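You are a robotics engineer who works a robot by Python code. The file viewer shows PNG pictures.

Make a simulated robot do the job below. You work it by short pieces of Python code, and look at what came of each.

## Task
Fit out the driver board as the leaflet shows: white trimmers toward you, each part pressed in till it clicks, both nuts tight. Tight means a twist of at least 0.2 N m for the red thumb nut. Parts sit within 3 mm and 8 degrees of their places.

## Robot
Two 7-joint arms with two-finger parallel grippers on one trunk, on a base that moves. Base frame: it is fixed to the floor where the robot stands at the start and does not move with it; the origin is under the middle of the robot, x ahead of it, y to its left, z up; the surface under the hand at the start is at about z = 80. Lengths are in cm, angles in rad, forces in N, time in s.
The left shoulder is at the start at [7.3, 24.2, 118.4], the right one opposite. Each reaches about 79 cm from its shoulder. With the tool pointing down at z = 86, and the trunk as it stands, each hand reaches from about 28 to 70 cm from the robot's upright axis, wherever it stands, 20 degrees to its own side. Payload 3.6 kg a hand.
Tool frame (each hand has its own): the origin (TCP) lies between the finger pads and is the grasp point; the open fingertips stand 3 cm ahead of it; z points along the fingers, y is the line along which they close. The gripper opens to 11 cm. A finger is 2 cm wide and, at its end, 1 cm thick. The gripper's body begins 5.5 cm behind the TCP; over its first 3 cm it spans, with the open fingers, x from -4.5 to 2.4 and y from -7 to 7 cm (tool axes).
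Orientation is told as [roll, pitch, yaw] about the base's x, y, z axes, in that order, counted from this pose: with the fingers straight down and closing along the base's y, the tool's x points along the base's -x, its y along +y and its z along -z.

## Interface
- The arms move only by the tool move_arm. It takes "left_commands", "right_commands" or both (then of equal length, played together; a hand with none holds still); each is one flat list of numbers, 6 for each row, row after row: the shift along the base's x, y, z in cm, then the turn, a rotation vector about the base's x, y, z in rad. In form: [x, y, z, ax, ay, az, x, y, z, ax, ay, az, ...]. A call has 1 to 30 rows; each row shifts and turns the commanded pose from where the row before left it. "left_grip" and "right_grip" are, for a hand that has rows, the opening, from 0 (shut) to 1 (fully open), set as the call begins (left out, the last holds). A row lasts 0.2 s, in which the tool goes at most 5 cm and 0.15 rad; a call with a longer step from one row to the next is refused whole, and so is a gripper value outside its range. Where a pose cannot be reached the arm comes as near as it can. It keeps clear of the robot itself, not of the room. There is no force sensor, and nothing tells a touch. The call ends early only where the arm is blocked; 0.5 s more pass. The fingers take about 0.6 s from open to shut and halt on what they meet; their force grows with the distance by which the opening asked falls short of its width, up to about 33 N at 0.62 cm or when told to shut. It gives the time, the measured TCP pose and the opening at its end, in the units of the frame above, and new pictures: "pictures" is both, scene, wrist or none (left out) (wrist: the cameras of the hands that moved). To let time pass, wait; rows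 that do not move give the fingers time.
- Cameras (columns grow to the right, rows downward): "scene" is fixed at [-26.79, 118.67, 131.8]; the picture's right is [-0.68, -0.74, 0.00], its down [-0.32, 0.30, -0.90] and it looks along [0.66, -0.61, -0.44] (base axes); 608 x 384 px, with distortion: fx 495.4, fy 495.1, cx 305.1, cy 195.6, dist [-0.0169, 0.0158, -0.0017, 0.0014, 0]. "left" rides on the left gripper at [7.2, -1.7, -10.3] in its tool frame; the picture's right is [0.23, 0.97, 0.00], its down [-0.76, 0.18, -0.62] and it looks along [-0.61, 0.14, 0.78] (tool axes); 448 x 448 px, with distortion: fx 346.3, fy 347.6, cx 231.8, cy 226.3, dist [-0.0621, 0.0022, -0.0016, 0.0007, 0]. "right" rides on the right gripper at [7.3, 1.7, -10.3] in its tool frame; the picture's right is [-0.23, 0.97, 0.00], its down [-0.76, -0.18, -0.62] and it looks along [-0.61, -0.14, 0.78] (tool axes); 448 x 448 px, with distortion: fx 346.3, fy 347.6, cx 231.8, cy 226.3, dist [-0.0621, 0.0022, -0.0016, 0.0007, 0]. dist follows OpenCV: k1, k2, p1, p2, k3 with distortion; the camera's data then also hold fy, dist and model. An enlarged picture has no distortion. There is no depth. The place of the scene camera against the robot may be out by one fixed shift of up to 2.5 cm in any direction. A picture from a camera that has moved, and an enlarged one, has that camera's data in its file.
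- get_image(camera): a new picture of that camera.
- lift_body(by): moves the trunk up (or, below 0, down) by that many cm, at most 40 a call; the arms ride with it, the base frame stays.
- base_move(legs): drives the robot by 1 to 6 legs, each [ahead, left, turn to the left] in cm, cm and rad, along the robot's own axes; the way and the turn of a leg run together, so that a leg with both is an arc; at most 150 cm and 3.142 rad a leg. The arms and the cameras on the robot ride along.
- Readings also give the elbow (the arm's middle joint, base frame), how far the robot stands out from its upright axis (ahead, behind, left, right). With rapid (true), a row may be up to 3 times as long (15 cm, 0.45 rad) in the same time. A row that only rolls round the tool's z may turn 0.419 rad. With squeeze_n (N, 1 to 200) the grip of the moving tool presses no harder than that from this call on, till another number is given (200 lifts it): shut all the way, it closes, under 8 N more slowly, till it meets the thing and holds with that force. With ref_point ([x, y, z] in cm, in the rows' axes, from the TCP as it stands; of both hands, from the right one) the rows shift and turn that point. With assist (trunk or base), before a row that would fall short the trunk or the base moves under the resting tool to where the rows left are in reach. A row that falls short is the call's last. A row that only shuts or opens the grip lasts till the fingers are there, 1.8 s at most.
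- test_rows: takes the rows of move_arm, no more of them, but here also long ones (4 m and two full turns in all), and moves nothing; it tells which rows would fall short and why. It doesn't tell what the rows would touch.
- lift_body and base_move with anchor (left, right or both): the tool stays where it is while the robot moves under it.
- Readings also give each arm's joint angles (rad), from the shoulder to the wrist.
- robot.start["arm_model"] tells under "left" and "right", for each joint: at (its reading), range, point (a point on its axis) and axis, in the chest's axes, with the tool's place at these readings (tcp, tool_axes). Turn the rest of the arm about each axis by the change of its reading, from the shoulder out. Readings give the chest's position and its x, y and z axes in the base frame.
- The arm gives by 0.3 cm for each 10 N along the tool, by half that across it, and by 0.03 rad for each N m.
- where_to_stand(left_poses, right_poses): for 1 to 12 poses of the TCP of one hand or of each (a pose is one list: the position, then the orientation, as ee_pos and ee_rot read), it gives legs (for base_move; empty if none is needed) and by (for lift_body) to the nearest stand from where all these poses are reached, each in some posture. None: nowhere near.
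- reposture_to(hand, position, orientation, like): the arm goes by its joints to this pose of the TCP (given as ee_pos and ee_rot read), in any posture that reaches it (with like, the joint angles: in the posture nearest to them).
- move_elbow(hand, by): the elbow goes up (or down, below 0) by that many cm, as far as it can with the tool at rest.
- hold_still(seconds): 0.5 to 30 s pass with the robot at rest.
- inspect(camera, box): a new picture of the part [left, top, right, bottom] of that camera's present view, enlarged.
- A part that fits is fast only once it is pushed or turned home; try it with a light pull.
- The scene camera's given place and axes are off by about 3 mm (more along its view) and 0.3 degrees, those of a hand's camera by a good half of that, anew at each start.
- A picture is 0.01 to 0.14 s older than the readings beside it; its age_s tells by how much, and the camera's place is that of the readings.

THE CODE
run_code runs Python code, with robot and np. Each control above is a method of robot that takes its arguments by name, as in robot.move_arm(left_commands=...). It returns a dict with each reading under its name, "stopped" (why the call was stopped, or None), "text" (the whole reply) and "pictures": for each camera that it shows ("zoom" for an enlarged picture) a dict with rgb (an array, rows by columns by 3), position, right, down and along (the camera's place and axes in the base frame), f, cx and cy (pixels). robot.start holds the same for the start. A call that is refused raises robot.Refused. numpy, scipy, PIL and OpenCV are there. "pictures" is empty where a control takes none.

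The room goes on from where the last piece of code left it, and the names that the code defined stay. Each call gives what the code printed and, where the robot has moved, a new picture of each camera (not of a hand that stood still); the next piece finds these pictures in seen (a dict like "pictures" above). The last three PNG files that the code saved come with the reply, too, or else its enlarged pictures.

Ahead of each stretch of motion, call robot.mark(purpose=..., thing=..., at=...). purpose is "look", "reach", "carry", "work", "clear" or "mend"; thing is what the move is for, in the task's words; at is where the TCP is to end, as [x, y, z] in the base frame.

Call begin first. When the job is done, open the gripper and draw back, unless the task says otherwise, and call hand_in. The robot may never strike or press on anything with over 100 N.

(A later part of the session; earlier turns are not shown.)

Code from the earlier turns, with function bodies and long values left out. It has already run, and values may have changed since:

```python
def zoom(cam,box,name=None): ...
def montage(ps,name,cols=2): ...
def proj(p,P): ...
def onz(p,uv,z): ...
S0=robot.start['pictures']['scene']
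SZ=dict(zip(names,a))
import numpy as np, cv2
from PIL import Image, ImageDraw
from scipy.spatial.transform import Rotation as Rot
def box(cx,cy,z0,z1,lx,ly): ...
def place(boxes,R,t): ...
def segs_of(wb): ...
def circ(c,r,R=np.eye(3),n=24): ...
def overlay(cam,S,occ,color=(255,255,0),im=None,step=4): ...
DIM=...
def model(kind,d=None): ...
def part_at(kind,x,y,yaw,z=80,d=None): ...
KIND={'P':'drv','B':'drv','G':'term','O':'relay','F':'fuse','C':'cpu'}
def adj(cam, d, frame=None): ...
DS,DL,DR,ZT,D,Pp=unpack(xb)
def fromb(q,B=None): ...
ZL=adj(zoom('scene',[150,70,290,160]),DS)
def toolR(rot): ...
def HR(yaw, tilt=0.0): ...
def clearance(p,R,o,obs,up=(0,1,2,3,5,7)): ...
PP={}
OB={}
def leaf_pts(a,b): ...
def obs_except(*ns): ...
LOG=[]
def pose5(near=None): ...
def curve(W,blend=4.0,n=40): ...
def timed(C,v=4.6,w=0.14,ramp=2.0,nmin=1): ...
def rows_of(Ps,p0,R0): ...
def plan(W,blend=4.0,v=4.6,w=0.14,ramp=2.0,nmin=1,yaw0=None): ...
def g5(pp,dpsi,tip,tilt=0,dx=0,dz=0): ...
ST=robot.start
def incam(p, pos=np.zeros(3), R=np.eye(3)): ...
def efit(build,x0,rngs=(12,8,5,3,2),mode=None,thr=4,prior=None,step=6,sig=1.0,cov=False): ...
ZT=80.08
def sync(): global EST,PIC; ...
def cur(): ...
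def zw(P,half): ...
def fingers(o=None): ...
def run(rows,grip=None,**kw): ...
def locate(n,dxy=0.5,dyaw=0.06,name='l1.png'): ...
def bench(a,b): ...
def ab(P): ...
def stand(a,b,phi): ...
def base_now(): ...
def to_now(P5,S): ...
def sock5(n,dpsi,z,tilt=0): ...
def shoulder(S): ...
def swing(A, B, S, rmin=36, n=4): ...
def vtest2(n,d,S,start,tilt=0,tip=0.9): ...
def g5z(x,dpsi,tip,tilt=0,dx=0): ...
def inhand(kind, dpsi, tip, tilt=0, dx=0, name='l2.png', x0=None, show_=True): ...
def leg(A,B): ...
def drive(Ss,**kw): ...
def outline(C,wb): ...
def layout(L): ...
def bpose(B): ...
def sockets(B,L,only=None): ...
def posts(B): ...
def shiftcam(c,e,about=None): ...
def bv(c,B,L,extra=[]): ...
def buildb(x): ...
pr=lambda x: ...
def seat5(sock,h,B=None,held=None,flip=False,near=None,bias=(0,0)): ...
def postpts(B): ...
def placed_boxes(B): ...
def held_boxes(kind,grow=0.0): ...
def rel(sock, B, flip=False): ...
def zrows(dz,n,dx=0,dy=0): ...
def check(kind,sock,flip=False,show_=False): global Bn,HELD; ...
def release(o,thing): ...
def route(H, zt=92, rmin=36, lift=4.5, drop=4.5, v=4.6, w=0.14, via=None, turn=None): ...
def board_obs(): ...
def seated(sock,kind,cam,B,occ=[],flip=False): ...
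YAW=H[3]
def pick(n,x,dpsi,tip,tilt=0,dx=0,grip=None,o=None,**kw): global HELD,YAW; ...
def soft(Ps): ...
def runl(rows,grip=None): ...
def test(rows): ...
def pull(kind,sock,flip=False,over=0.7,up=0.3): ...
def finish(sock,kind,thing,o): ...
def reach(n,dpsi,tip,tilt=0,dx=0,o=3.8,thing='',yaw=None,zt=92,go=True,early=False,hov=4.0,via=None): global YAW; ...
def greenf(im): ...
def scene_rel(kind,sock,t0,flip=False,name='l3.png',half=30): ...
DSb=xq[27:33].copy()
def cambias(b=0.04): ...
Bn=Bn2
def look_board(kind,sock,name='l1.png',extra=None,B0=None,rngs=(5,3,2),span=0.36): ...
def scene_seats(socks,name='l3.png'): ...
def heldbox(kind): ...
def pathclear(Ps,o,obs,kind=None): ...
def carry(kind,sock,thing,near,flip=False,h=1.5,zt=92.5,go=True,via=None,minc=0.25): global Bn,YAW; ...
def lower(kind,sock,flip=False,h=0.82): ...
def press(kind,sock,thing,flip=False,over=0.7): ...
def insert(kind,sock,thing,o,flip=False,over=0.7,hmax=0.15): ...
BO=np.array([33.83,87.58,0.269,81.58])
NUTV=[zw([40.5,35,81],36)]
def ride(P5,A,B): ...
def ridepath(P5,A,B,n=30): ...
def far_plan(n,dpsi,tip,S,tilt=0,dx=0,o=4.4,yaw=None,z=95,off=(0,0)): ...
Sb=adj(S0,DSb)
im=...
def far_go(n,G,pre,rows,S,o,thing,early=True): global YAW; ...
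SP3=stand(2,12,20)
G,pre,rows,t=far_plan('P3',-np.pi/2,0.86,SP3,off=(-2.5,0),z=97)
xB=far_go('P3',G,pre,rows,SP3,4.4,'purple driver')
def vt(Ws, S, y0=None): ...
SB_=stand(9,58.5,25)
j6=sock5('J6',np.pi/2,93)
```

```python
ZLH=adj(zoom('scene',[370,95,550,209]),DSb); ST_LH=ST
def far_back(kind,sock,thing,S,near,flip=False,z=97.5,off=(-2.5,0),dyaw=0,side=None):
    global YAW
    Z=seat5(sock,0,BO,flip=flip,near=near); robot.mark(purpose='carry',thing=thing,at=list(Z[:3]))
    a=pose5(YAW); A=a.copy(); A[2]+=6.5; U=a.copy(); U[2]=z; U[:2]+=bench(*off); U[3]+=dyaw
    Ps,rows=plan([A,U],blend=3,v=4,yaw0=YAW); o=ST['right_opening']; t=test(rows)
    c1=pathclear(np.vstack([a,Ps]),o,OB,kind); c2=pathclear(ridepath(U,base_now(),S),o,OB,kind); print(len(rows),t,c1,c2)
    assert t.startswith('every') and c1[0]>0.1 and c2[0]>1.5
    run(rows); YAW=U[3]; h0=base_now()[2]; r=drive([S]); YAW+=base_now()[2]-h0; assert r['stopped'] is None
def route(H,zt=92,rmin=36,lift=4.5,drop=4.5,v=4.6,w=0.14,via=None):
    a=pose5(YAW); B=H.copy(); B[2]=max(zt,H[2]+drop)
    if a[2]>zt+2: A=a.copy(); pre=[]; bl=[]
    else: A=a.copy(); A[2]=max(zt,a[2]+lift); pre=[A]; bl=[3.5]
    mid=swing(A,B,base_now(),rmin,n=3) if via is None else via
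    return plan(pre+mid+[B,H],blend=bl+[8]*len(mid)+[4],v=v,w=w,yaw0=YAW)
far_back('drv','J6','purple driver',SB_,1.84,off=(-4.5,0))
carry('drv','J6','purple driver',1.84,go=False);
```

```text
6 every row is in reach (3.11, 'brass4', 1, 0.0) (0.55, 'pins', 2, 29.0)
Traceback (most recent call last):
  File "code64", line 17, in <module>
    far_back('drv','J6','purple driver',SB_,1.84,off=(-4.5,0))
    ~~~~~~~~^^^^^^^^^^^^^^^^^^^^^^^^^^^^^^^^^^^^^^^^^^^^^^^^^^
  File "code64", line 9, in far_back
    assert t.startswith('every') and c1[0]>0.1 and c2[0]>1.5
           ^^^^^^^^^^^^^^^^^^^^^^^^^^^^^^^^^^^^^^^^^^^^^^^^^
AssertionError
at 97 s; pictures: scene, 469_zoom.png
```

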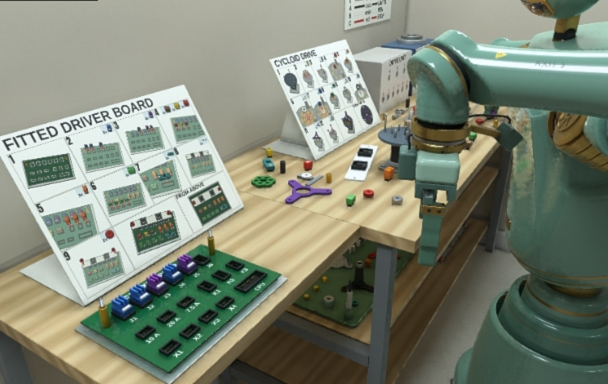

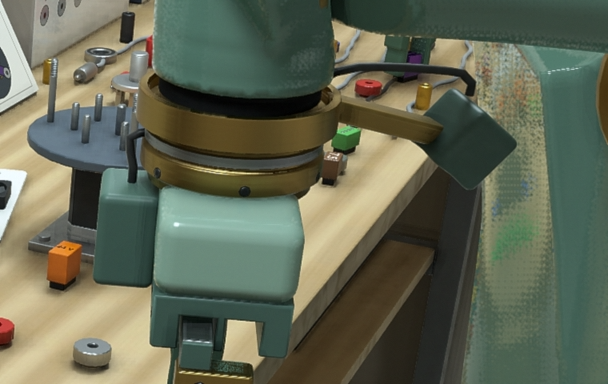

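```python
far_back('drv','J6','purple driver',SB_,1.84,off=(-1.5,3),z=100.5,dyaw=0.2)
Ps,rows=carry('drv','J6','purple driver',1.84,go=False); print(Ps[:6])
```

```text
7 every row is in reach (3.11, 'brass4', 1, 0.0) (3.16, 'pins', 7, 27.0)
t 99.1 pose [ 50.429 -41.278 100.669   0.031   0.002] miss [ 0.119 -0.035  0.169] [-0.002  0.001  0.005] open 2.67 stop None 
   q [1.485, 2.309, -1.211, 1.452, 2.498, -2.093, 0.497] elbow [22.96, -33.36, 115.8]
t 102.3 legs [[24.514, 41.705, 0.083]] base [-5.78  57.58   0.693] ab [ 9.56  57.074] phi 24.5 stop None pose [ 48.508   9.72  100.675   0.105   0.001] out [41.6, 31.1, 60.4, 77.6]
[41.281 80.478 86.987  1.836  0.007] 21 every row is in reach (1.46, 'posts', 7, 17.7) [('placed', (1.57, 2)), ('posts', (2.06, 3)), ('leaf1', (6.39, 0))]
[[ 48.486  11.218 100.502   0.144   0.001]
 [ 48.439  14.426 100.133   0.227   0.001]
 [ 48.377  18.704  99.64    0.338   0.002]
 [ 48.514  22.98   99.154   0.447   0.002]
 [ 49.015  27.231  98.684   0.553   0.002]
 [ 49.88   31.424  98.233   0.655   0.003]]
at 102 s; pictures: scene, right, left
```

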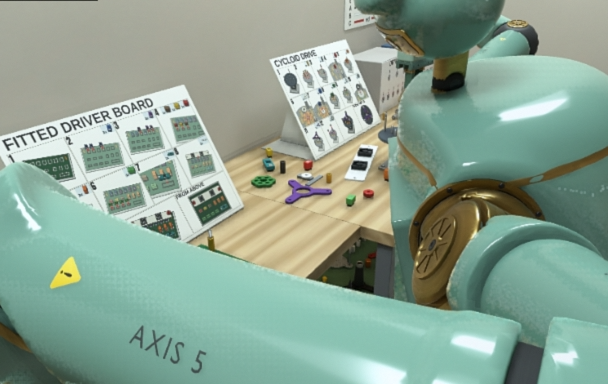

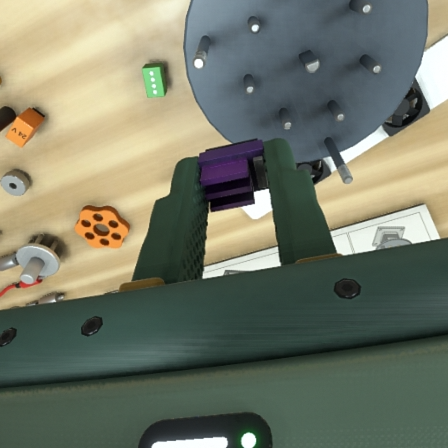

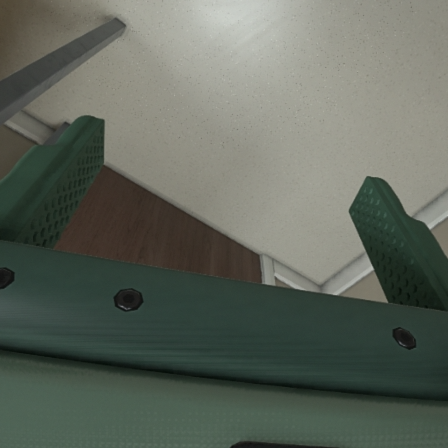

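```python
SCENE_OK=False
def carry(kind,sock,thing,near,flip=False,h=1.5,zt=92.5,go=True,via=None,minc=0.25,drop=6,pre=None):
    global YAW,Bn
    H=seat5(sock,h,BO,flip=flip,near=near); Z=seat5(sock,0,BO,flip=flip,near=near)
    Ps,rows=route(H,zt=zt,drop=drop,via=via) if pre is None else pre(H); Ps,rows=soft(Ps)
    t=test(rows); c=pathclear(np.vstack([pose5(YAW),Ps]),ST['right_opening'],OB,kind); print(H,len(rows),t,c,clearance(Z[:3],HR(*Z[3:]),ST['right_opening']+0.55,OB))
    if not go: return Ps,rows
    assert t.startswith('every') and c[0]>minc
    robot.mark(purpose='carry',thing=thing,at=list(Z[:3]))
    runl(rows); YAW=H[3]; Bn=BO.copy(); t,w=check(kind,sock,flip,True)
    if SCENE_OK: scene_rel(kind,sock,t,flip)
    return t,w
def insert(kind,sock,thing,o,flip=False,over=0.7,hmax=0.16,up=0.36):
    t,w=rel(sock,Bn,flip)
    if np.hypot(*(t[:2]-cambias()))>0.22: t,w=lower(kind,sock,flip)
    t,w=press(kind,sock,thing,flip,over)
    if t[2]>hmax: print('NOT HOME'); return False
    t2,w=pull(kind,sock,flip,over,up)
    if t2[2]>hmax+0.02 or t2[2]>t[2]+0.07: print('CAME UP'); return False
    finish(sock,kind,thing,o); return True
carry('drv','J6','purple driver',1.84,drop=7.5)
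```

```text
[41.281 80.478 86.987  1.836  0.007] 21 every row is in reach (1.49, 'placed', 7, 21.0) [('placed', (1.57, 2)), ('posts', (2.06, 3)), ('leaf1', (6.39, 0))]
t 106.8 pose [41.226 80.373 87.015  1.838  0.006] miss [-0.055 -0.105  0.028] [ 0.    -0.004  0.002] open 2.67 stop None 
   q [1.424, 0.513, -1.122, 1.827, 2.182, -2.393, 0.948] elbow [46.91, 53.14, 98.24]
in hand [ 0.002  0.007 -0.023 -0.002 -0.004  0.002] [(407, 404, 0.32)]
board d [ 0.017 -0.024  0.    -0.019] [ 0.001 -0.001] sd [0.018 0.012 0.002 0.025] [(17, 17, 0.24), (1, 1, 1.98), (187, 187, 0.39)]
rel [-0.083 -0.064  1.567] [0.003 0.    0.001]
at 107 s; pictures: scene, right, l2.png, l1.png
```

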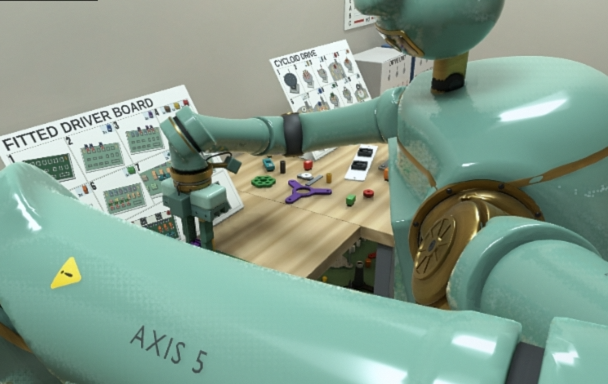

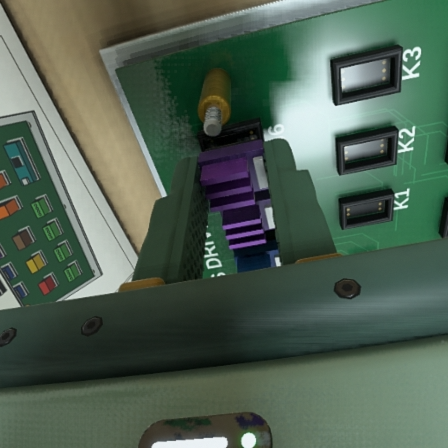

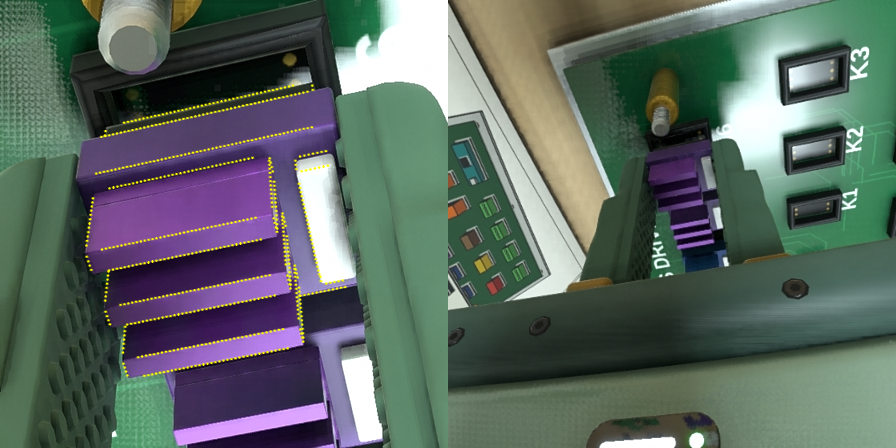

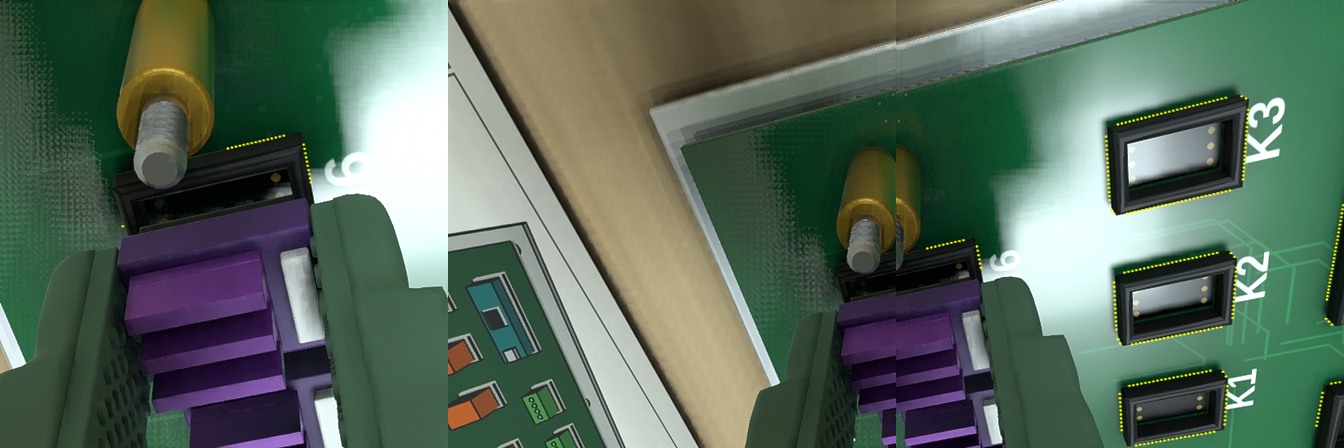

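```python
POSTV=[(zw(fromb([5.3,-12,3.5]),50),Bn.copy())]
ok=insert('drv','J6','purple driver',3.4); print(ok)
pl=np.array(ST_LH['left_ee_pos']); Rl=toolR(ST_LH['left_ee_rot'])
tb=[box(0,0,-8.4,-5.6,4.6,11.6),box(0,0,-11.2,-8.4,4.8,11),box(-3.35,0,-11.3,-7.0,2.1,3.6),box(0,0,-14,-11.2,7,7),box(8.0,-1.9,-13.1,-9.6,3.4,3)]
gb=place(tb,Rl,pl); Image.fromarray(cv2.resize(overlay(ZLH,segs_of(gb),gb),None,fx=2,fy=2)).save('l2.png')
ZLb=ZL
hh=lambda u:(np.array(u)-0.5)/2
print('stand plate corner',ab(onz(ZL,hh((960,668)),80.15)),'strut foot',ab(onz(ZL,hh((1124,603)),80.3)),ab(onz(ZL,hh((1215,622)),80.3)),'wall foot',ab(onz(ZL,hh((700,762)),80)),ab(onz(ZL,hh((1110,567)),80)))
print(ab(PP['FY']),ab([64.7,29.1]),ab([79.29,33.02]))
Image.fromarray(cv2.resize(adj(SZ['FY'],DS)['rgb'],None,fx=2,fy=2)).save('l3.png')
```

```text
correction [ 0.085  0.061 -0.717 -0.001 -0.003]
t 108.5 pose [41.381 80.438 85.519  1.838  0.009] miss [0.069 0.004 0.771] [0.005 0.002 0.001] open 2.67 stop None 
   q [1.377, 0.508, -1.108, 1.808, 2.124, -2.372, 0.904] elbow [46.44, 53.01, 96.88]
in hand [-0.065 -0.005  0.067  0.    -0.008 -0.001] [(404, 377, 0.32)]
board d [ 0.074 -0.009  0.002 -0.023] [ 0.001 -0.   ] sd [0.021 0.014 0.002 0.029] [(17, 17, 0.16), (1, 1, 1.23), (154, 153, 0.45)]
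rel [-0.002  0.026  0.02 ] [0.013 0.003 0.   ]
t 109.4 pose [41.36  80.47  85.515  1.835  0.002] miss [-0.02   0.032 -1.064] [-0.007  0.003 -0.003] open 2.67 stop None 
   q [1.391, 0.508, -1.121, 1.81, 2.138, -2.37, 0.913] elbow [46.55, 52.85, 97.29]
in hand [ 0.022  0.001 -0.018 -0.     0.004  0.001] [(404, 381, 0.34)]
board d [ 0.061  0.011 -0.001 -0.033] [0.001 0.   ] sd [0.021 0.013 0.002 0.028] [(18, 18, 0.18), (1, 1, 1.24), (154, 154, 0.43)]
rel [-0.006  0.004  0.046] [ 0.003  0.007 -0.001]
t 110.4 pose [41.382 80.447 85.776  1.835  0.003] miss [ 0.021 -0.023  0.261] [0.001 0.001 0.   ] open 3.41 stop None 
   q [1.395, 0.508, -1.121, 1.806, 2.142, -2.372, 0.911] elbow [46.62, 52.69, 97.08]
board d [ 0.045 -0.046 -0.001  0.044] [0. 0.] sd [0.021 0.013 0.002 0.029] [(20, 17, 0.23), (1, 1, 1.16), (150, 147, 0.37)]
seated J6 [ 0.003 -0.003  0.054  0.003 -0.    -0.004] [(477, 457, 0.44)] hand [0.035 0.032 0.222]
True
stand plate corner [89.38  10.709] strut foot [88.104  2.492] [84.183  2.416] wall foot [91.632 22.084] [91.303 -1.181]
[83.499 14.788] [70.074 11.069] [85.181 11.015]
at 110 s; pictures: scene, right, l1.png, l2.png, l3.png
```

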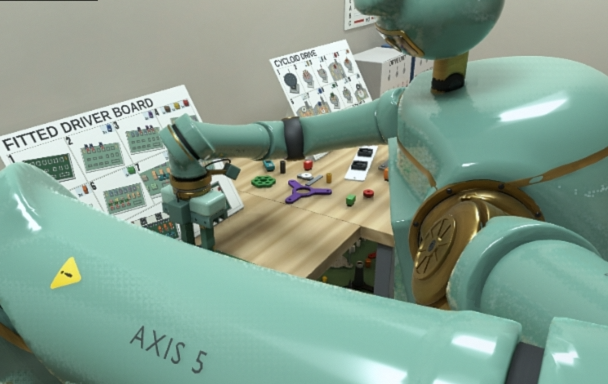

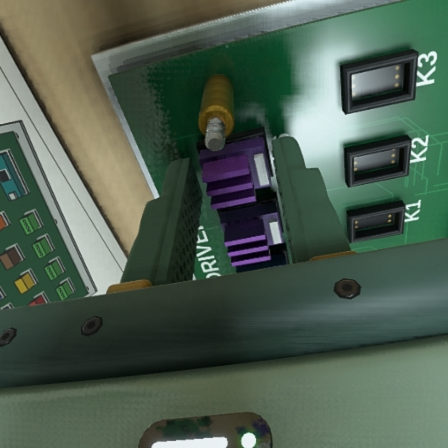

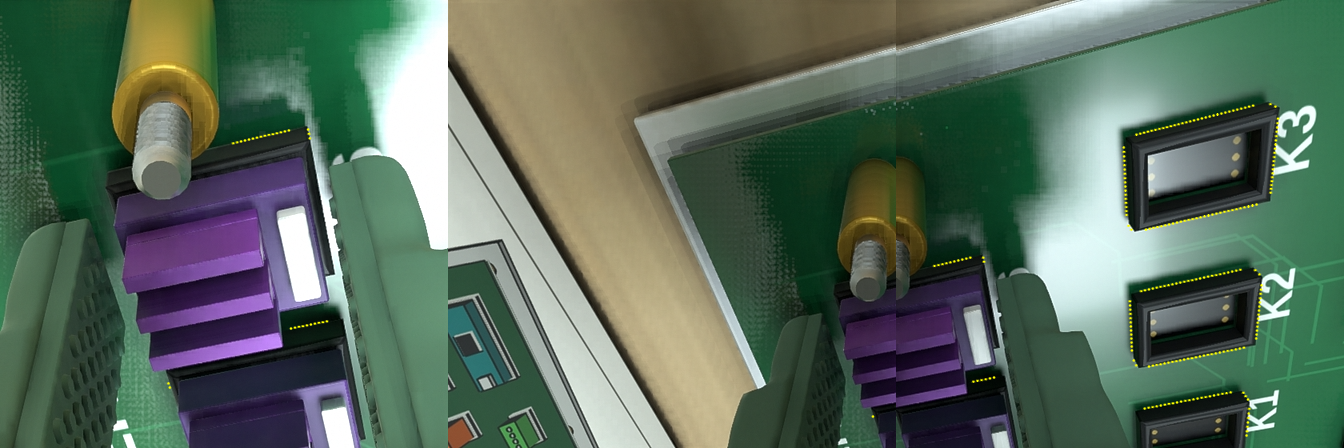

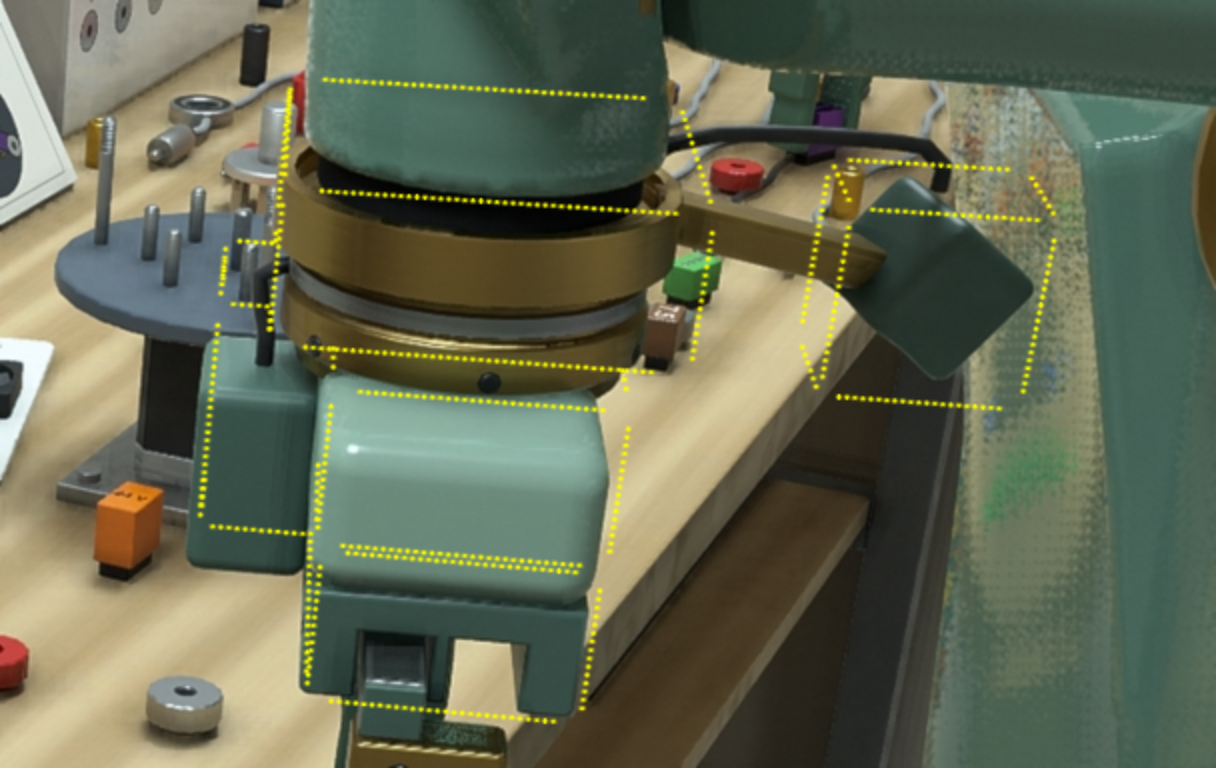

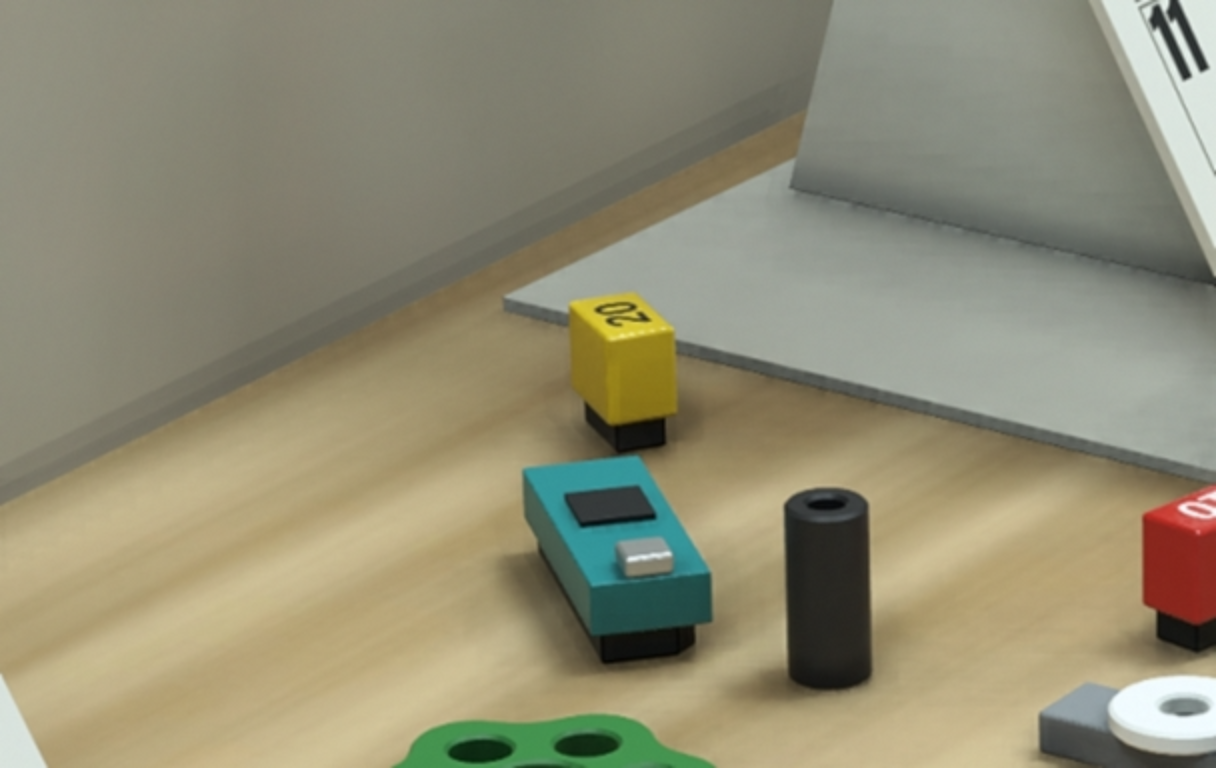

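```python
def gboxes(o):
    b=[]
    for s in (-1,1):
        b+=[box(0,s*(o/2+.5),0.3,3,2,1),box(0,s*(o/2+.78),-5.5,0.3,2.2,1.56)]
    b+=[box(0,0,-11.3,-5.5,5.0,max(12,o+3)),box(-3.3,0,-11.3,-6.2,2.4,4.8),box(7.9,1.9,-13.3,-9.4,3.8,3.4),box(0,0,-21,-11.3,7.6,7.6),box(5,1.2,-13.5,-11.3,3,2)]
    return b
OB['leaf2']=np.vstack([leaf_pts([64.7,29.1,80],[75.9,-12.5,80]),leaf_pts([65.2,29.25,80],[76.4,-12.35,80]),np.array([[*bench(70.1+.5*t+e,11.1),80+.866*t] for t in np.linspace(0,31,150) for e in (0,.6)])])
OB['strut']=np.array([[*bench(a,2.6),z] for a in np.arange(72,89,.7) for z in np.arange(80,104,.7) if a>70.1+.577*(z-80)])
def clear_axis(p,R,o,obs,L=(0,1,2,3,4,6,8,11)):
    best={}
    for l in L:
        for n,(d,i) in clearance(p-l*R[:,2],R,o,obs,up=(0,)):
            if n not in best or d<best[n][0]: best[n]=(d,i,l)
    return sorted(best.items(),key=lambda a:a[1][0])[:3]
for d,o in ((0,2.8),(np.pi,2.8),(np.pi/2,3.6),(-np.pi/2,3.6)):
    for tl in (-0.6,-0.45,-0.3,0,0.3,0.45,0.6):
        w=g5(PP['FY'],d,1.35,tl); c=clear_axis(w[:3],HR(*w[3:]),o,obs_except('FY'))
        if c[0][1][0]>-0.3: print(round(w[3],2),tl,c)
for d,o in ((0,2.8),(-np.pi,2.8),(np.pi/2,3.6),(-np.pi/2,3.6)):
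    w=g5(PP['FR'],d,1.1,0); print('FR',round(w[3],2),clearance(w[:3],HR(*w[3:]),o,obs_except('FR')))
```

```text
-0.35 0.3 [('leaf2', (-0.28, 4, 0)), ('CPU', (3.55, 2, 0)), ('wall', (4.35, 4, 0))]
-0.35 0.45 [('leaf2', (0.28, 4, 0)), ('CPU', (3.14, 3, 0)), ('black0', (4.87, 6, 0))]
-0.35 0.6 [('leaf2', (0.82, 4, 0)), ('CPU', (2.72, 3, 0)), ('black0', (3.32, 6, 0))]
2.79 -0.6 [('leaf2', (0.67, 6, 0)), ('CPU', (2.72, 1, 0)), ('black0', (3.75, 5, 0))]
2.79 -0.45 [('leaf2', (-0.07, 6, 1)), ('CPU', (3.14, 1, 0)), ('wall', (5.03, 6, 0))]
FR 1.63 [('leaf2', (2.46, 4)), ('black0', (4.14, 1)), ('brass0', (6.03, 3))]
FR -1.51 [('leaf2', (2.46, 4)), ('black0', (4.14, 3)), ('brass0', (6.03, 1))]
FR 3.21 [('leaf2', (0.36, 6)), ('black0', (2.9, 1)), ('CPU', (6.14, 1))]
FR 0.06 [('black0', (2.9, 3)), ('leaf2', (3.13, 0)), ('CPU', (6.14, 3))]
at 110 s; pictures: none, as the robot has not moved
```

```python
BO=np.array([33.86,87.56,0.269,81.58])
xB=reach('FR',-np.pi,1.15,o=3.2,thing='red fuse',early=True,zt=93)
```

```text
[62.126 34.501 84.23  -1.507  0.   ] 29 every row is in reach path (2.33, 'posts', 2, 0.3) grasp [('leaf2', (2.49, 4)), ('black0', (4.13, 3)), ('brass0', (5.87, 1))]
t 116.6 pose [62.079 34.51  88.131 -1.507 -0.002] miss [-0.047  0.009 -0.099] [0.001 0.006 0.001] open 3.2 stop None 
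   q [1.543, 1.724, -1.363, 1.623, 2.182, -1.813, 2.669] elbow [36.45, 20.57, 109.31]
FR found [62.153 34.412  1.634 80.083] shift [ 0.027 -0.089 -0.001] free z 80.277 [(166, 156, 0.42)]
at 117 s; pictures: scene, right, l1.png
```

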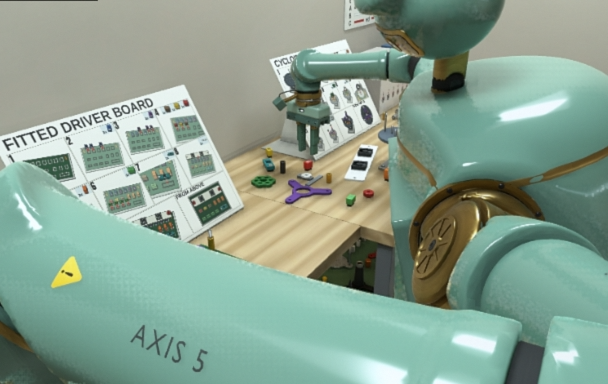

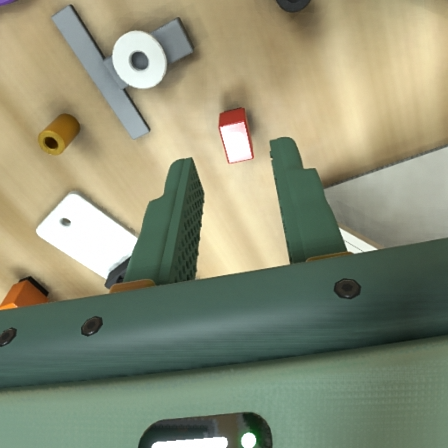

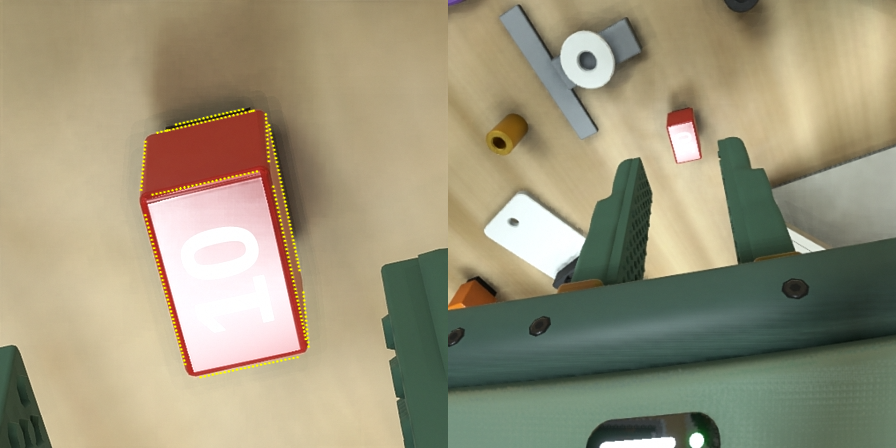

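```python
def refit_dims(n,x,idx=(0,1,3),z=None):
    k=KIND[n[0]]; c3=np.array([*x[:2],81.3]); dist=np.linalg.norm(c3-PIC['position']); cam=zw(c3,int(max(38,346*(2.6 if k!='cpu' else 4.2)/dist))); fo=fingers(); d0=np.array(DIM[k]); idx=list(idx); z=ZT if z is None else z
    def fn(y):
        d=d0.copy(); d[idx]=y[3:]; S,wb=part_at(k,*y[:3],z,d); return S,wb+fo
    y,info=efit(lambda y:[(cam,)+fn(y)],[*x[:3],*d0[idx]],rngs=(5,3,2),prior=lambda y:(y[3:]-d0[idx])/0.1,sig=2)
    print('dims',d0[idx],'->',y[3:],y[:3],info); d0[idx]=y[3:]; montage([overlay(cam,*fn(y)),PIC['rgb']],'l3.png'); return d0,np.array([*y[:3],z])
ZT=80.06
d,xB=refit_dims('FR',xB); DIM['fuse']=list(d)
pick('FR',xB,-np.pi,1.15)
assert 1.1<ST['right_opening']<1.45
carry('fuse','F1','red fuse',1.84,zt=93)
```

```text
dims [2.158 1.356 2.386] -> [2.125 1.374 2.399] [62.145 34.418  1.636] [(166, 166, 0.24)]
4 (2.41, 'leaf2', 4, 3.0) every row is in reach
t 117.7 pose [62.286 34.236 84.217 -1.505  0.002] miss [ 0.14  -0.182  0.007] [-0.002 -0.004  0.   ] open 3.2 stop None 
   q [1.491, 1.71, -1.44, 1.607, 2.094, -1.632, 2.583] elbow [37.01, 21.22, 108.86]
t 119.2 pose [62.208 34.381 84.154 -1.505  0.001] miss [-0.078  0.145 -0.063] [ 0.001 -0.001 -0.   ] open 1.27 stop None 
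   q [1.489, 1.712, -1.438, 1.613, 2.094, -1.63, 2.587] elbow [37.04, 20.8, 109.42]
in hand [ 0.108  0.011  0.035 -0.003  0.052  0.   ] [(82, 75, 0.26)]
opening 1.27
[30.181 96.806 87.265  1.84   0.052] 30 every row is in reach (2.09, 'posts', 9, 19.3) [('placed', (3.07, 0)), ('posts', (3.38, 1)), ('leaf1', (13.5, 4))]
t 125.7 pose [30.171 96.936 87.372  1.838  0.05 ] miss [-0.01   0.13   0.107] [-0.001 -0.    -0.001] open 1.27 stop None 
   q [1.463, -0.094, -1.115, 1.288, 1.929, -2.347, 0.935] elbow [36.85, 68.59, 98.33]
in hand [-0.036  0.019 -0.054  0.002 -0.051 -0.004] [(82, 81, 0.4)]
board d [-0.092  0.011 -0.002  0.098] [ 0.001 -0.001] sd [0.011 0.006 0.001 0.029] [(65, 64, 0.65), (130, 128, 0.66), (135, 135, 0.41)]
rel [0.077 0.121 1.559] [0.049 0.002 0.004]
at 126 s; pictures: scene, right, l3.png, l2.png, l1.png
```

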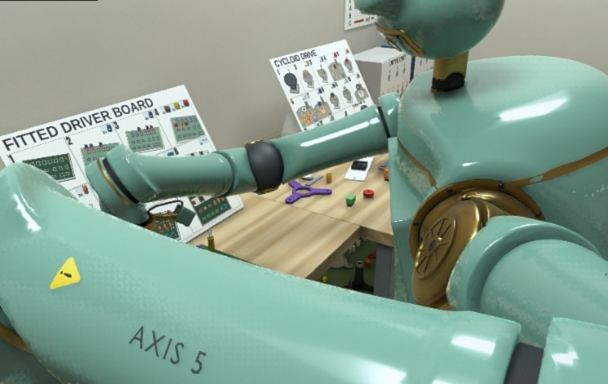

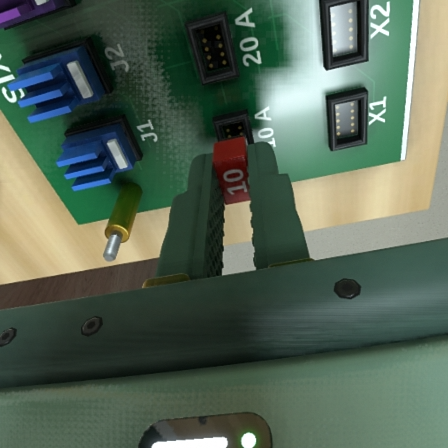

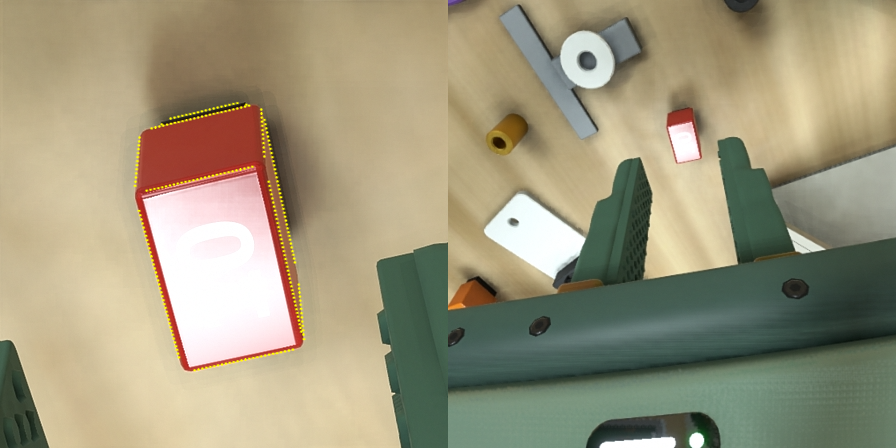

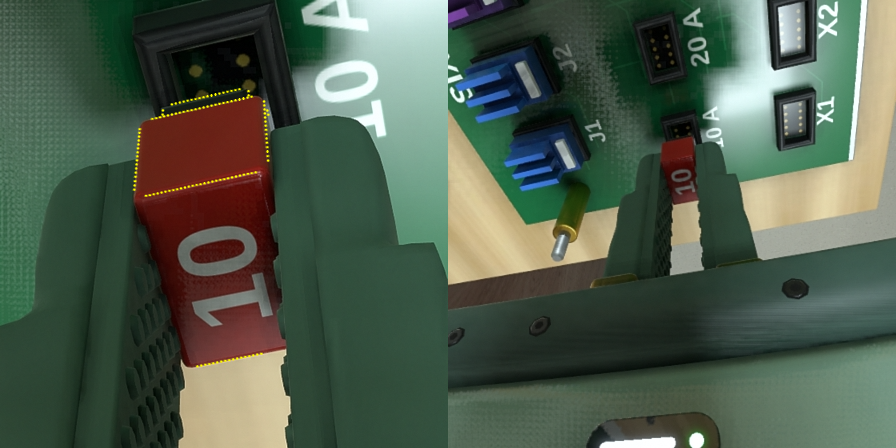

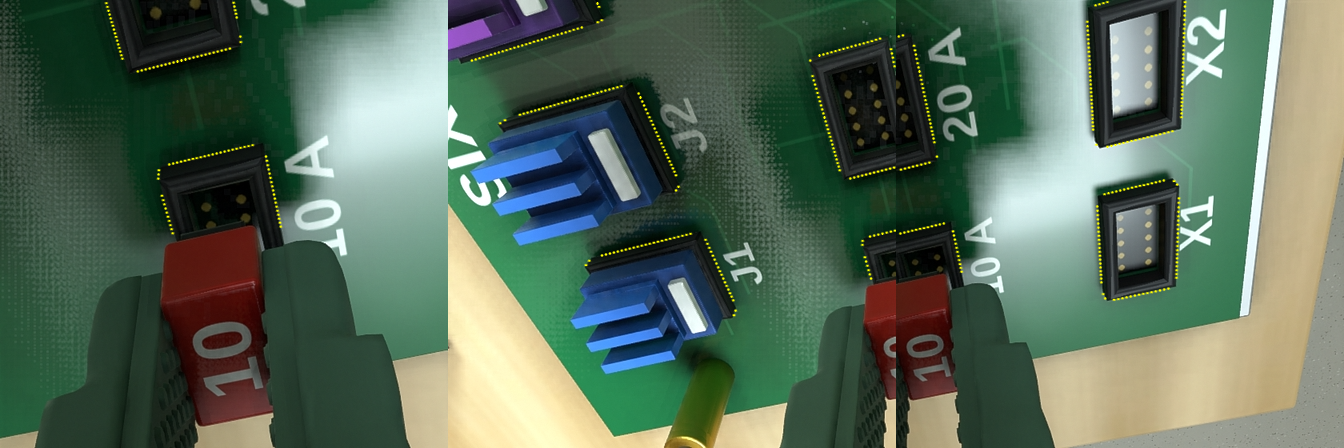

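```python
def inhand(kind,dpsi,tip,tilt=0,dx=0,name='l2.png',x0=None,show_=True):
    R0_=HR(dpsi,tilt).T; t0=np.array([0,0,3.])-R0_@(np.array([0,0,tip])+dx*HR(dpsi)[:,0])
    if x0 is not None: R0_,t0=x0
    c3=EST[0]+EST[1]@(t0+R0_@[0,0,1.4]); cam=incam(zw(c3,56 if kind!='cpu' else 100))
    o=ST['right_opening']; fo=[(EST[1].T@R,EST[1].T@(c-EST[0]),h) for R,c,h in fingers()]
    def pose(x): return Rot.from_rotvec(x[3:6]).as_matrix()@R0_,t0+x[:3]
    def fn(x):
        wb=place(model(kind),*pose(x)); return segs_of(wb),wb+fo
    best=None; sg=np.array([.25,.06,.09,.005,.005,.006]) if x0 is None else np.array([.08,.03,.04,.004,.005,.004])
    for ox in ((-0.15,0,0.15) if x0 is None else (0,)):
        x,info=efit(lambda x:[(cam,)+fn(x)],[ox,0,0,0,0,0],rngs=(12,8,5,3,2) if x0 is None else (7,4,3,2),prior=lambda x:x/sg,sig=3)
        if best is None or info[0][1]/(info[0][2]+.3)>best[0]: best=(info[0][1]/(info[0][2]+.3),x,info)
    _,x,info=best
    print('in hand',x,info)
    if show_: montage([overlay(cam,*fn(x)),PIC['rgb']],name)
    return pose(x)
HELD=inhand('fuse',-np.pi,1.15); print(rel('F1',Bn))
t,w=lower('fuse','F1')
ok=insert('fuse','F1','red fuse',2.2); print(ok)
```

```text
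in hand [ 0.065  0.024 -0.014  0.    -0.001 -0.001] [(82, 80, 0.53)]
(array([0.083, 0.128, 1.554]), array([0.051, 0.001, 0.001]))
t 126.5 pose [30.015 96.919 86.565  1.838  0.005] miss [-0.065 -0.036 -0.074] [ 0.005 -0.001  0.001] open 1.27 stop None 
   q [1.475, -0.117, -1.147, 1.241, 1.951, -2.367, 0.944] elbow [36.34, 69.4, 98.6]
in hand [ 0.001 -0.003  0.003  0.    -0.001 -0.   ] [(82, 80, 0.28)]
board d [-0.057  0.02  -0.    -0.006] [-0.    -0.001] sd [0.01  0.005 0.001 0.026] [(54, 46, 0.44), (139, 136, 0.5), (146, 146, 0.31)]
rel [-0.085 -0.035  0.856] [ 0.007 -0.001 -0.001]
correction [ 0.084  0.047 -0.08   0.001 -0.007]
t 128.0 pose [30.12  96.972 85.822  1.84  -0.003] miss [0.021 0.006 0.813] [-0.    -0.004  0.001] open 1.27 stop None 
   q [1.459, -0.126, -1.147, 1.218, 1.922, -2.353, 0.916] elbow [36.02, 69.7, 98.32]
in hand [ 0.     0.001  0.003  0.     0.    -0.   ] [(82, 74, 0.19)]
board d [0.036 0.007 0.001 0.064] [ 0.    -0.001] sd [0.01  0.005 0.001 0.024] [(49, 42, 0.56), (141, 141, 0.47), (150, 150, 0.34)]
rel [-0.042 -0.006  0.036] [-0.002 -0.003  0.   ]
t 128.9 pose [30.101 96.976 85.805  1.839 -0.008] miss [-0.018  0.004 -1.077] [-0.007  0.003 -0.002] open 1.27 stop None 
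   q [1.468, -0.122, -1.155, 1.222, 1.939, -2.356, 0.929] elbow [36.45, 69.97, 98.27]
in hand [-0.003 -0.002  0.004  0.    -0.    -0.   ] [(82, 80, 0.25)]
board d [-0.004 -0.015  0.     0.048] [ 0.    -0.001] sd [0.01  0.005 0.001 0.025] [(48, 41, 0.47), (141, 140, 0.54), (150, 150, 0.3)]
rel [-0.039 -0.007  0.037] [-0.007  0.002 -0.   ]
t 129.5 pose [30.138 96.921 86.11   1.838 -0.008] miss [ 0.037 -0.055  0.304] [ 0.001 -0.001 -0.001] open 2.18 stop None 
   q [1.471, -0.124, -1.155, 1.222, 1.946, -2.36, 0.932] elbow [36.47, 69.67, 98.38]
board d [ 0.07  -0.04  -0.001  0.054] [-0.    -0.001] sd [0.009 0.005 0.001 0.024] [(57, 50, 0.48), (142, 142, 0.42), (151, 151, 0.32)]
seated F1 [-0.029 -0.005  0.038 -0.003 -0.003 -0.004] [(155, 149, 0.12)] hand [-0.087 -0.024  0.334]
True
at 129 s; pictures: scene, right, l2.png, l1.png
```

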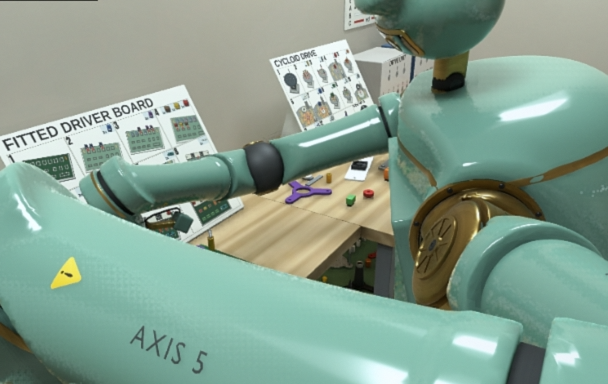

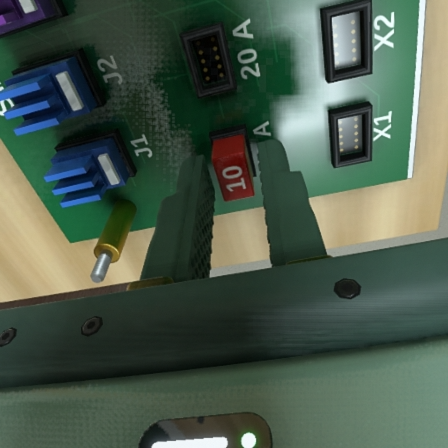

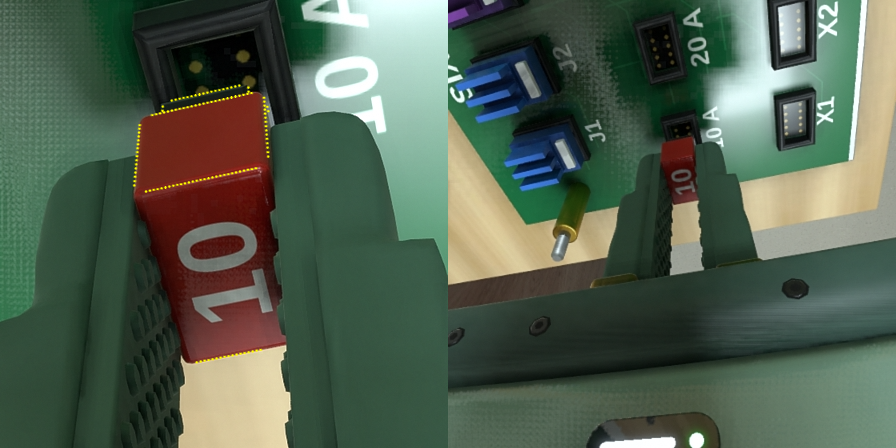

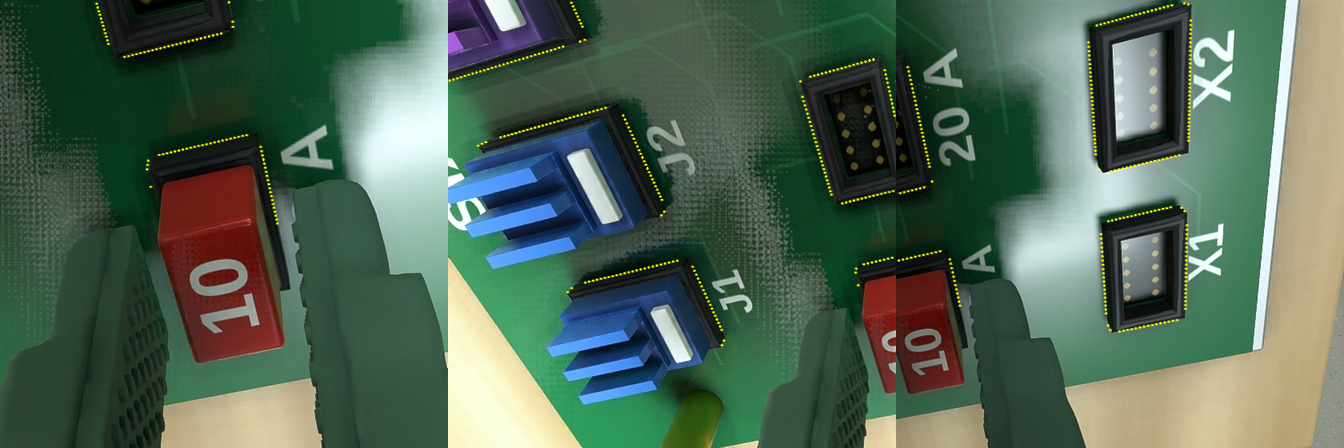

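```python
G=g5(PP['FY'],0,1.42,0.7); G[2]+=ZT-80; ax=np.array([*HR(*G[3:])[:,2],0,0])
H=G-4*ax; M=G-11*ax; M[4]=0.3; M[2]=95
print(G,H,M,clear_axis(G[:3],HR(*G[3:]),3.0,obs_except('FY')))
a=pose5(YAW); A=a.copy(); A[2]=93
mid=swing(A,M,base_now(),38,n=3)
Ps1,rows1=plan([A]+mid+[M],blend=[3.5]+[8]*3,yaw0=YAW)
Ps2=timed(curve([M,G-7*ax,H],3),v=3,w=0.12); rows2=rows_of(Ps2,M[:3],HR(*M[3:]))
Ps3=timed(curve([H,G],3),v=1.5); rows3=rows_of(Ps3,H[:3],HR(*H[3:]))
print(len(rows1),len(rows2),test(np.vstack([rows1,rows2,rows3])),pathclear(Ps1[1:],3,OB),pathclear(Ps2,3,OB),pathclear(Ps3,3,obs_except('FY')))
c=incam(PIC,M[:3],HR(*M[3:])); print(proj(c,[*PP['FY'][:2],81]),proj(c,[*PP['CPU'][:2],81]))
```

```text
[74.859 36.88  83.775 -0.35   0.7  ] [72.438 37.763 86.834 -0.35   0.7  ] [68.202 39.308 95.    -0.35   0.3  ] [('leaf2', (1.09, 4, 0)), ('CPU', (2.49, 3, 0)), ('black0', (2.54, 6, 0))]
19 6 every row is in reach (3.73, 'posts', 0, 5.0) (2.71, 'FY', 0, 5.0) (1.09, 'leaf2', 4, 4.0)
[245.797 136.072] [265.464  35.485]
at 129 s; pictures: scene
```

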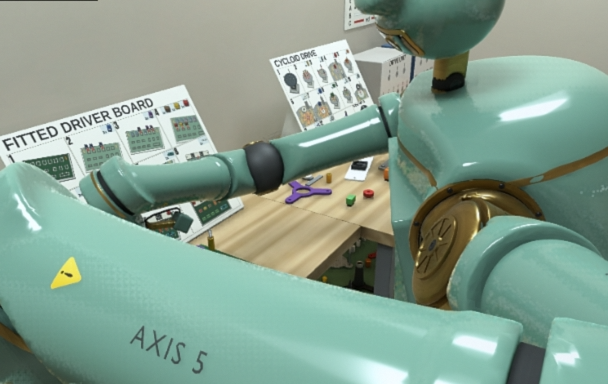

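```python
robot.mark(purpose='reach',thing='yellow fuse',at=list(G[:3]))
r=run(rows1,grip=3.0); YAW=M[3]
xY=locate('FY',name='l2.png'); dY,xY=refit_dims('FY',xY); FYV=[zw([*xY[:2],81.2],38)]
CPUV=[zw([*PP['CPU'][:2],81],60)]
im=PIC['rgb'].copy()
e=np.array([[[*bench(70.1,11.1),80],[*bench(85.5,11.1),106.7]],[[*bench(70.1,10.7),80.2],[*bench(89.4,10.7),80.2]]])
Image.fromarray(cv2.resize(overlay(PIC,e,[],(255,0,0)),None,fx=2,fy=2)).save('l1.png')
```

```text
t 133.7 pose [68.261 39.385 95.071 -0.348  0.3  ] miss [0.059 0.077 0.071] [-0.003  0.001  0.002] open 2.97 stop None 
   q [1.428, 1.566, -1.004, 1.63, 1.948, -1.955, 1.717] elbow [40.08, 23.82, 108.76]
FY found [76.831 36.023 -0.331 80.06 ] shift [ 0.156 -0.195  0.019] free z 80.072 [(142, 142, 0.31)]
dims [2.125 1.374 2.399] -> [2.143 1.385 2.377] [76.845 36.017 -0.334] [(141, 135, 0.17)]
at 134 s; pictures: scene, right, l2.png, l3.png, l1.png
```

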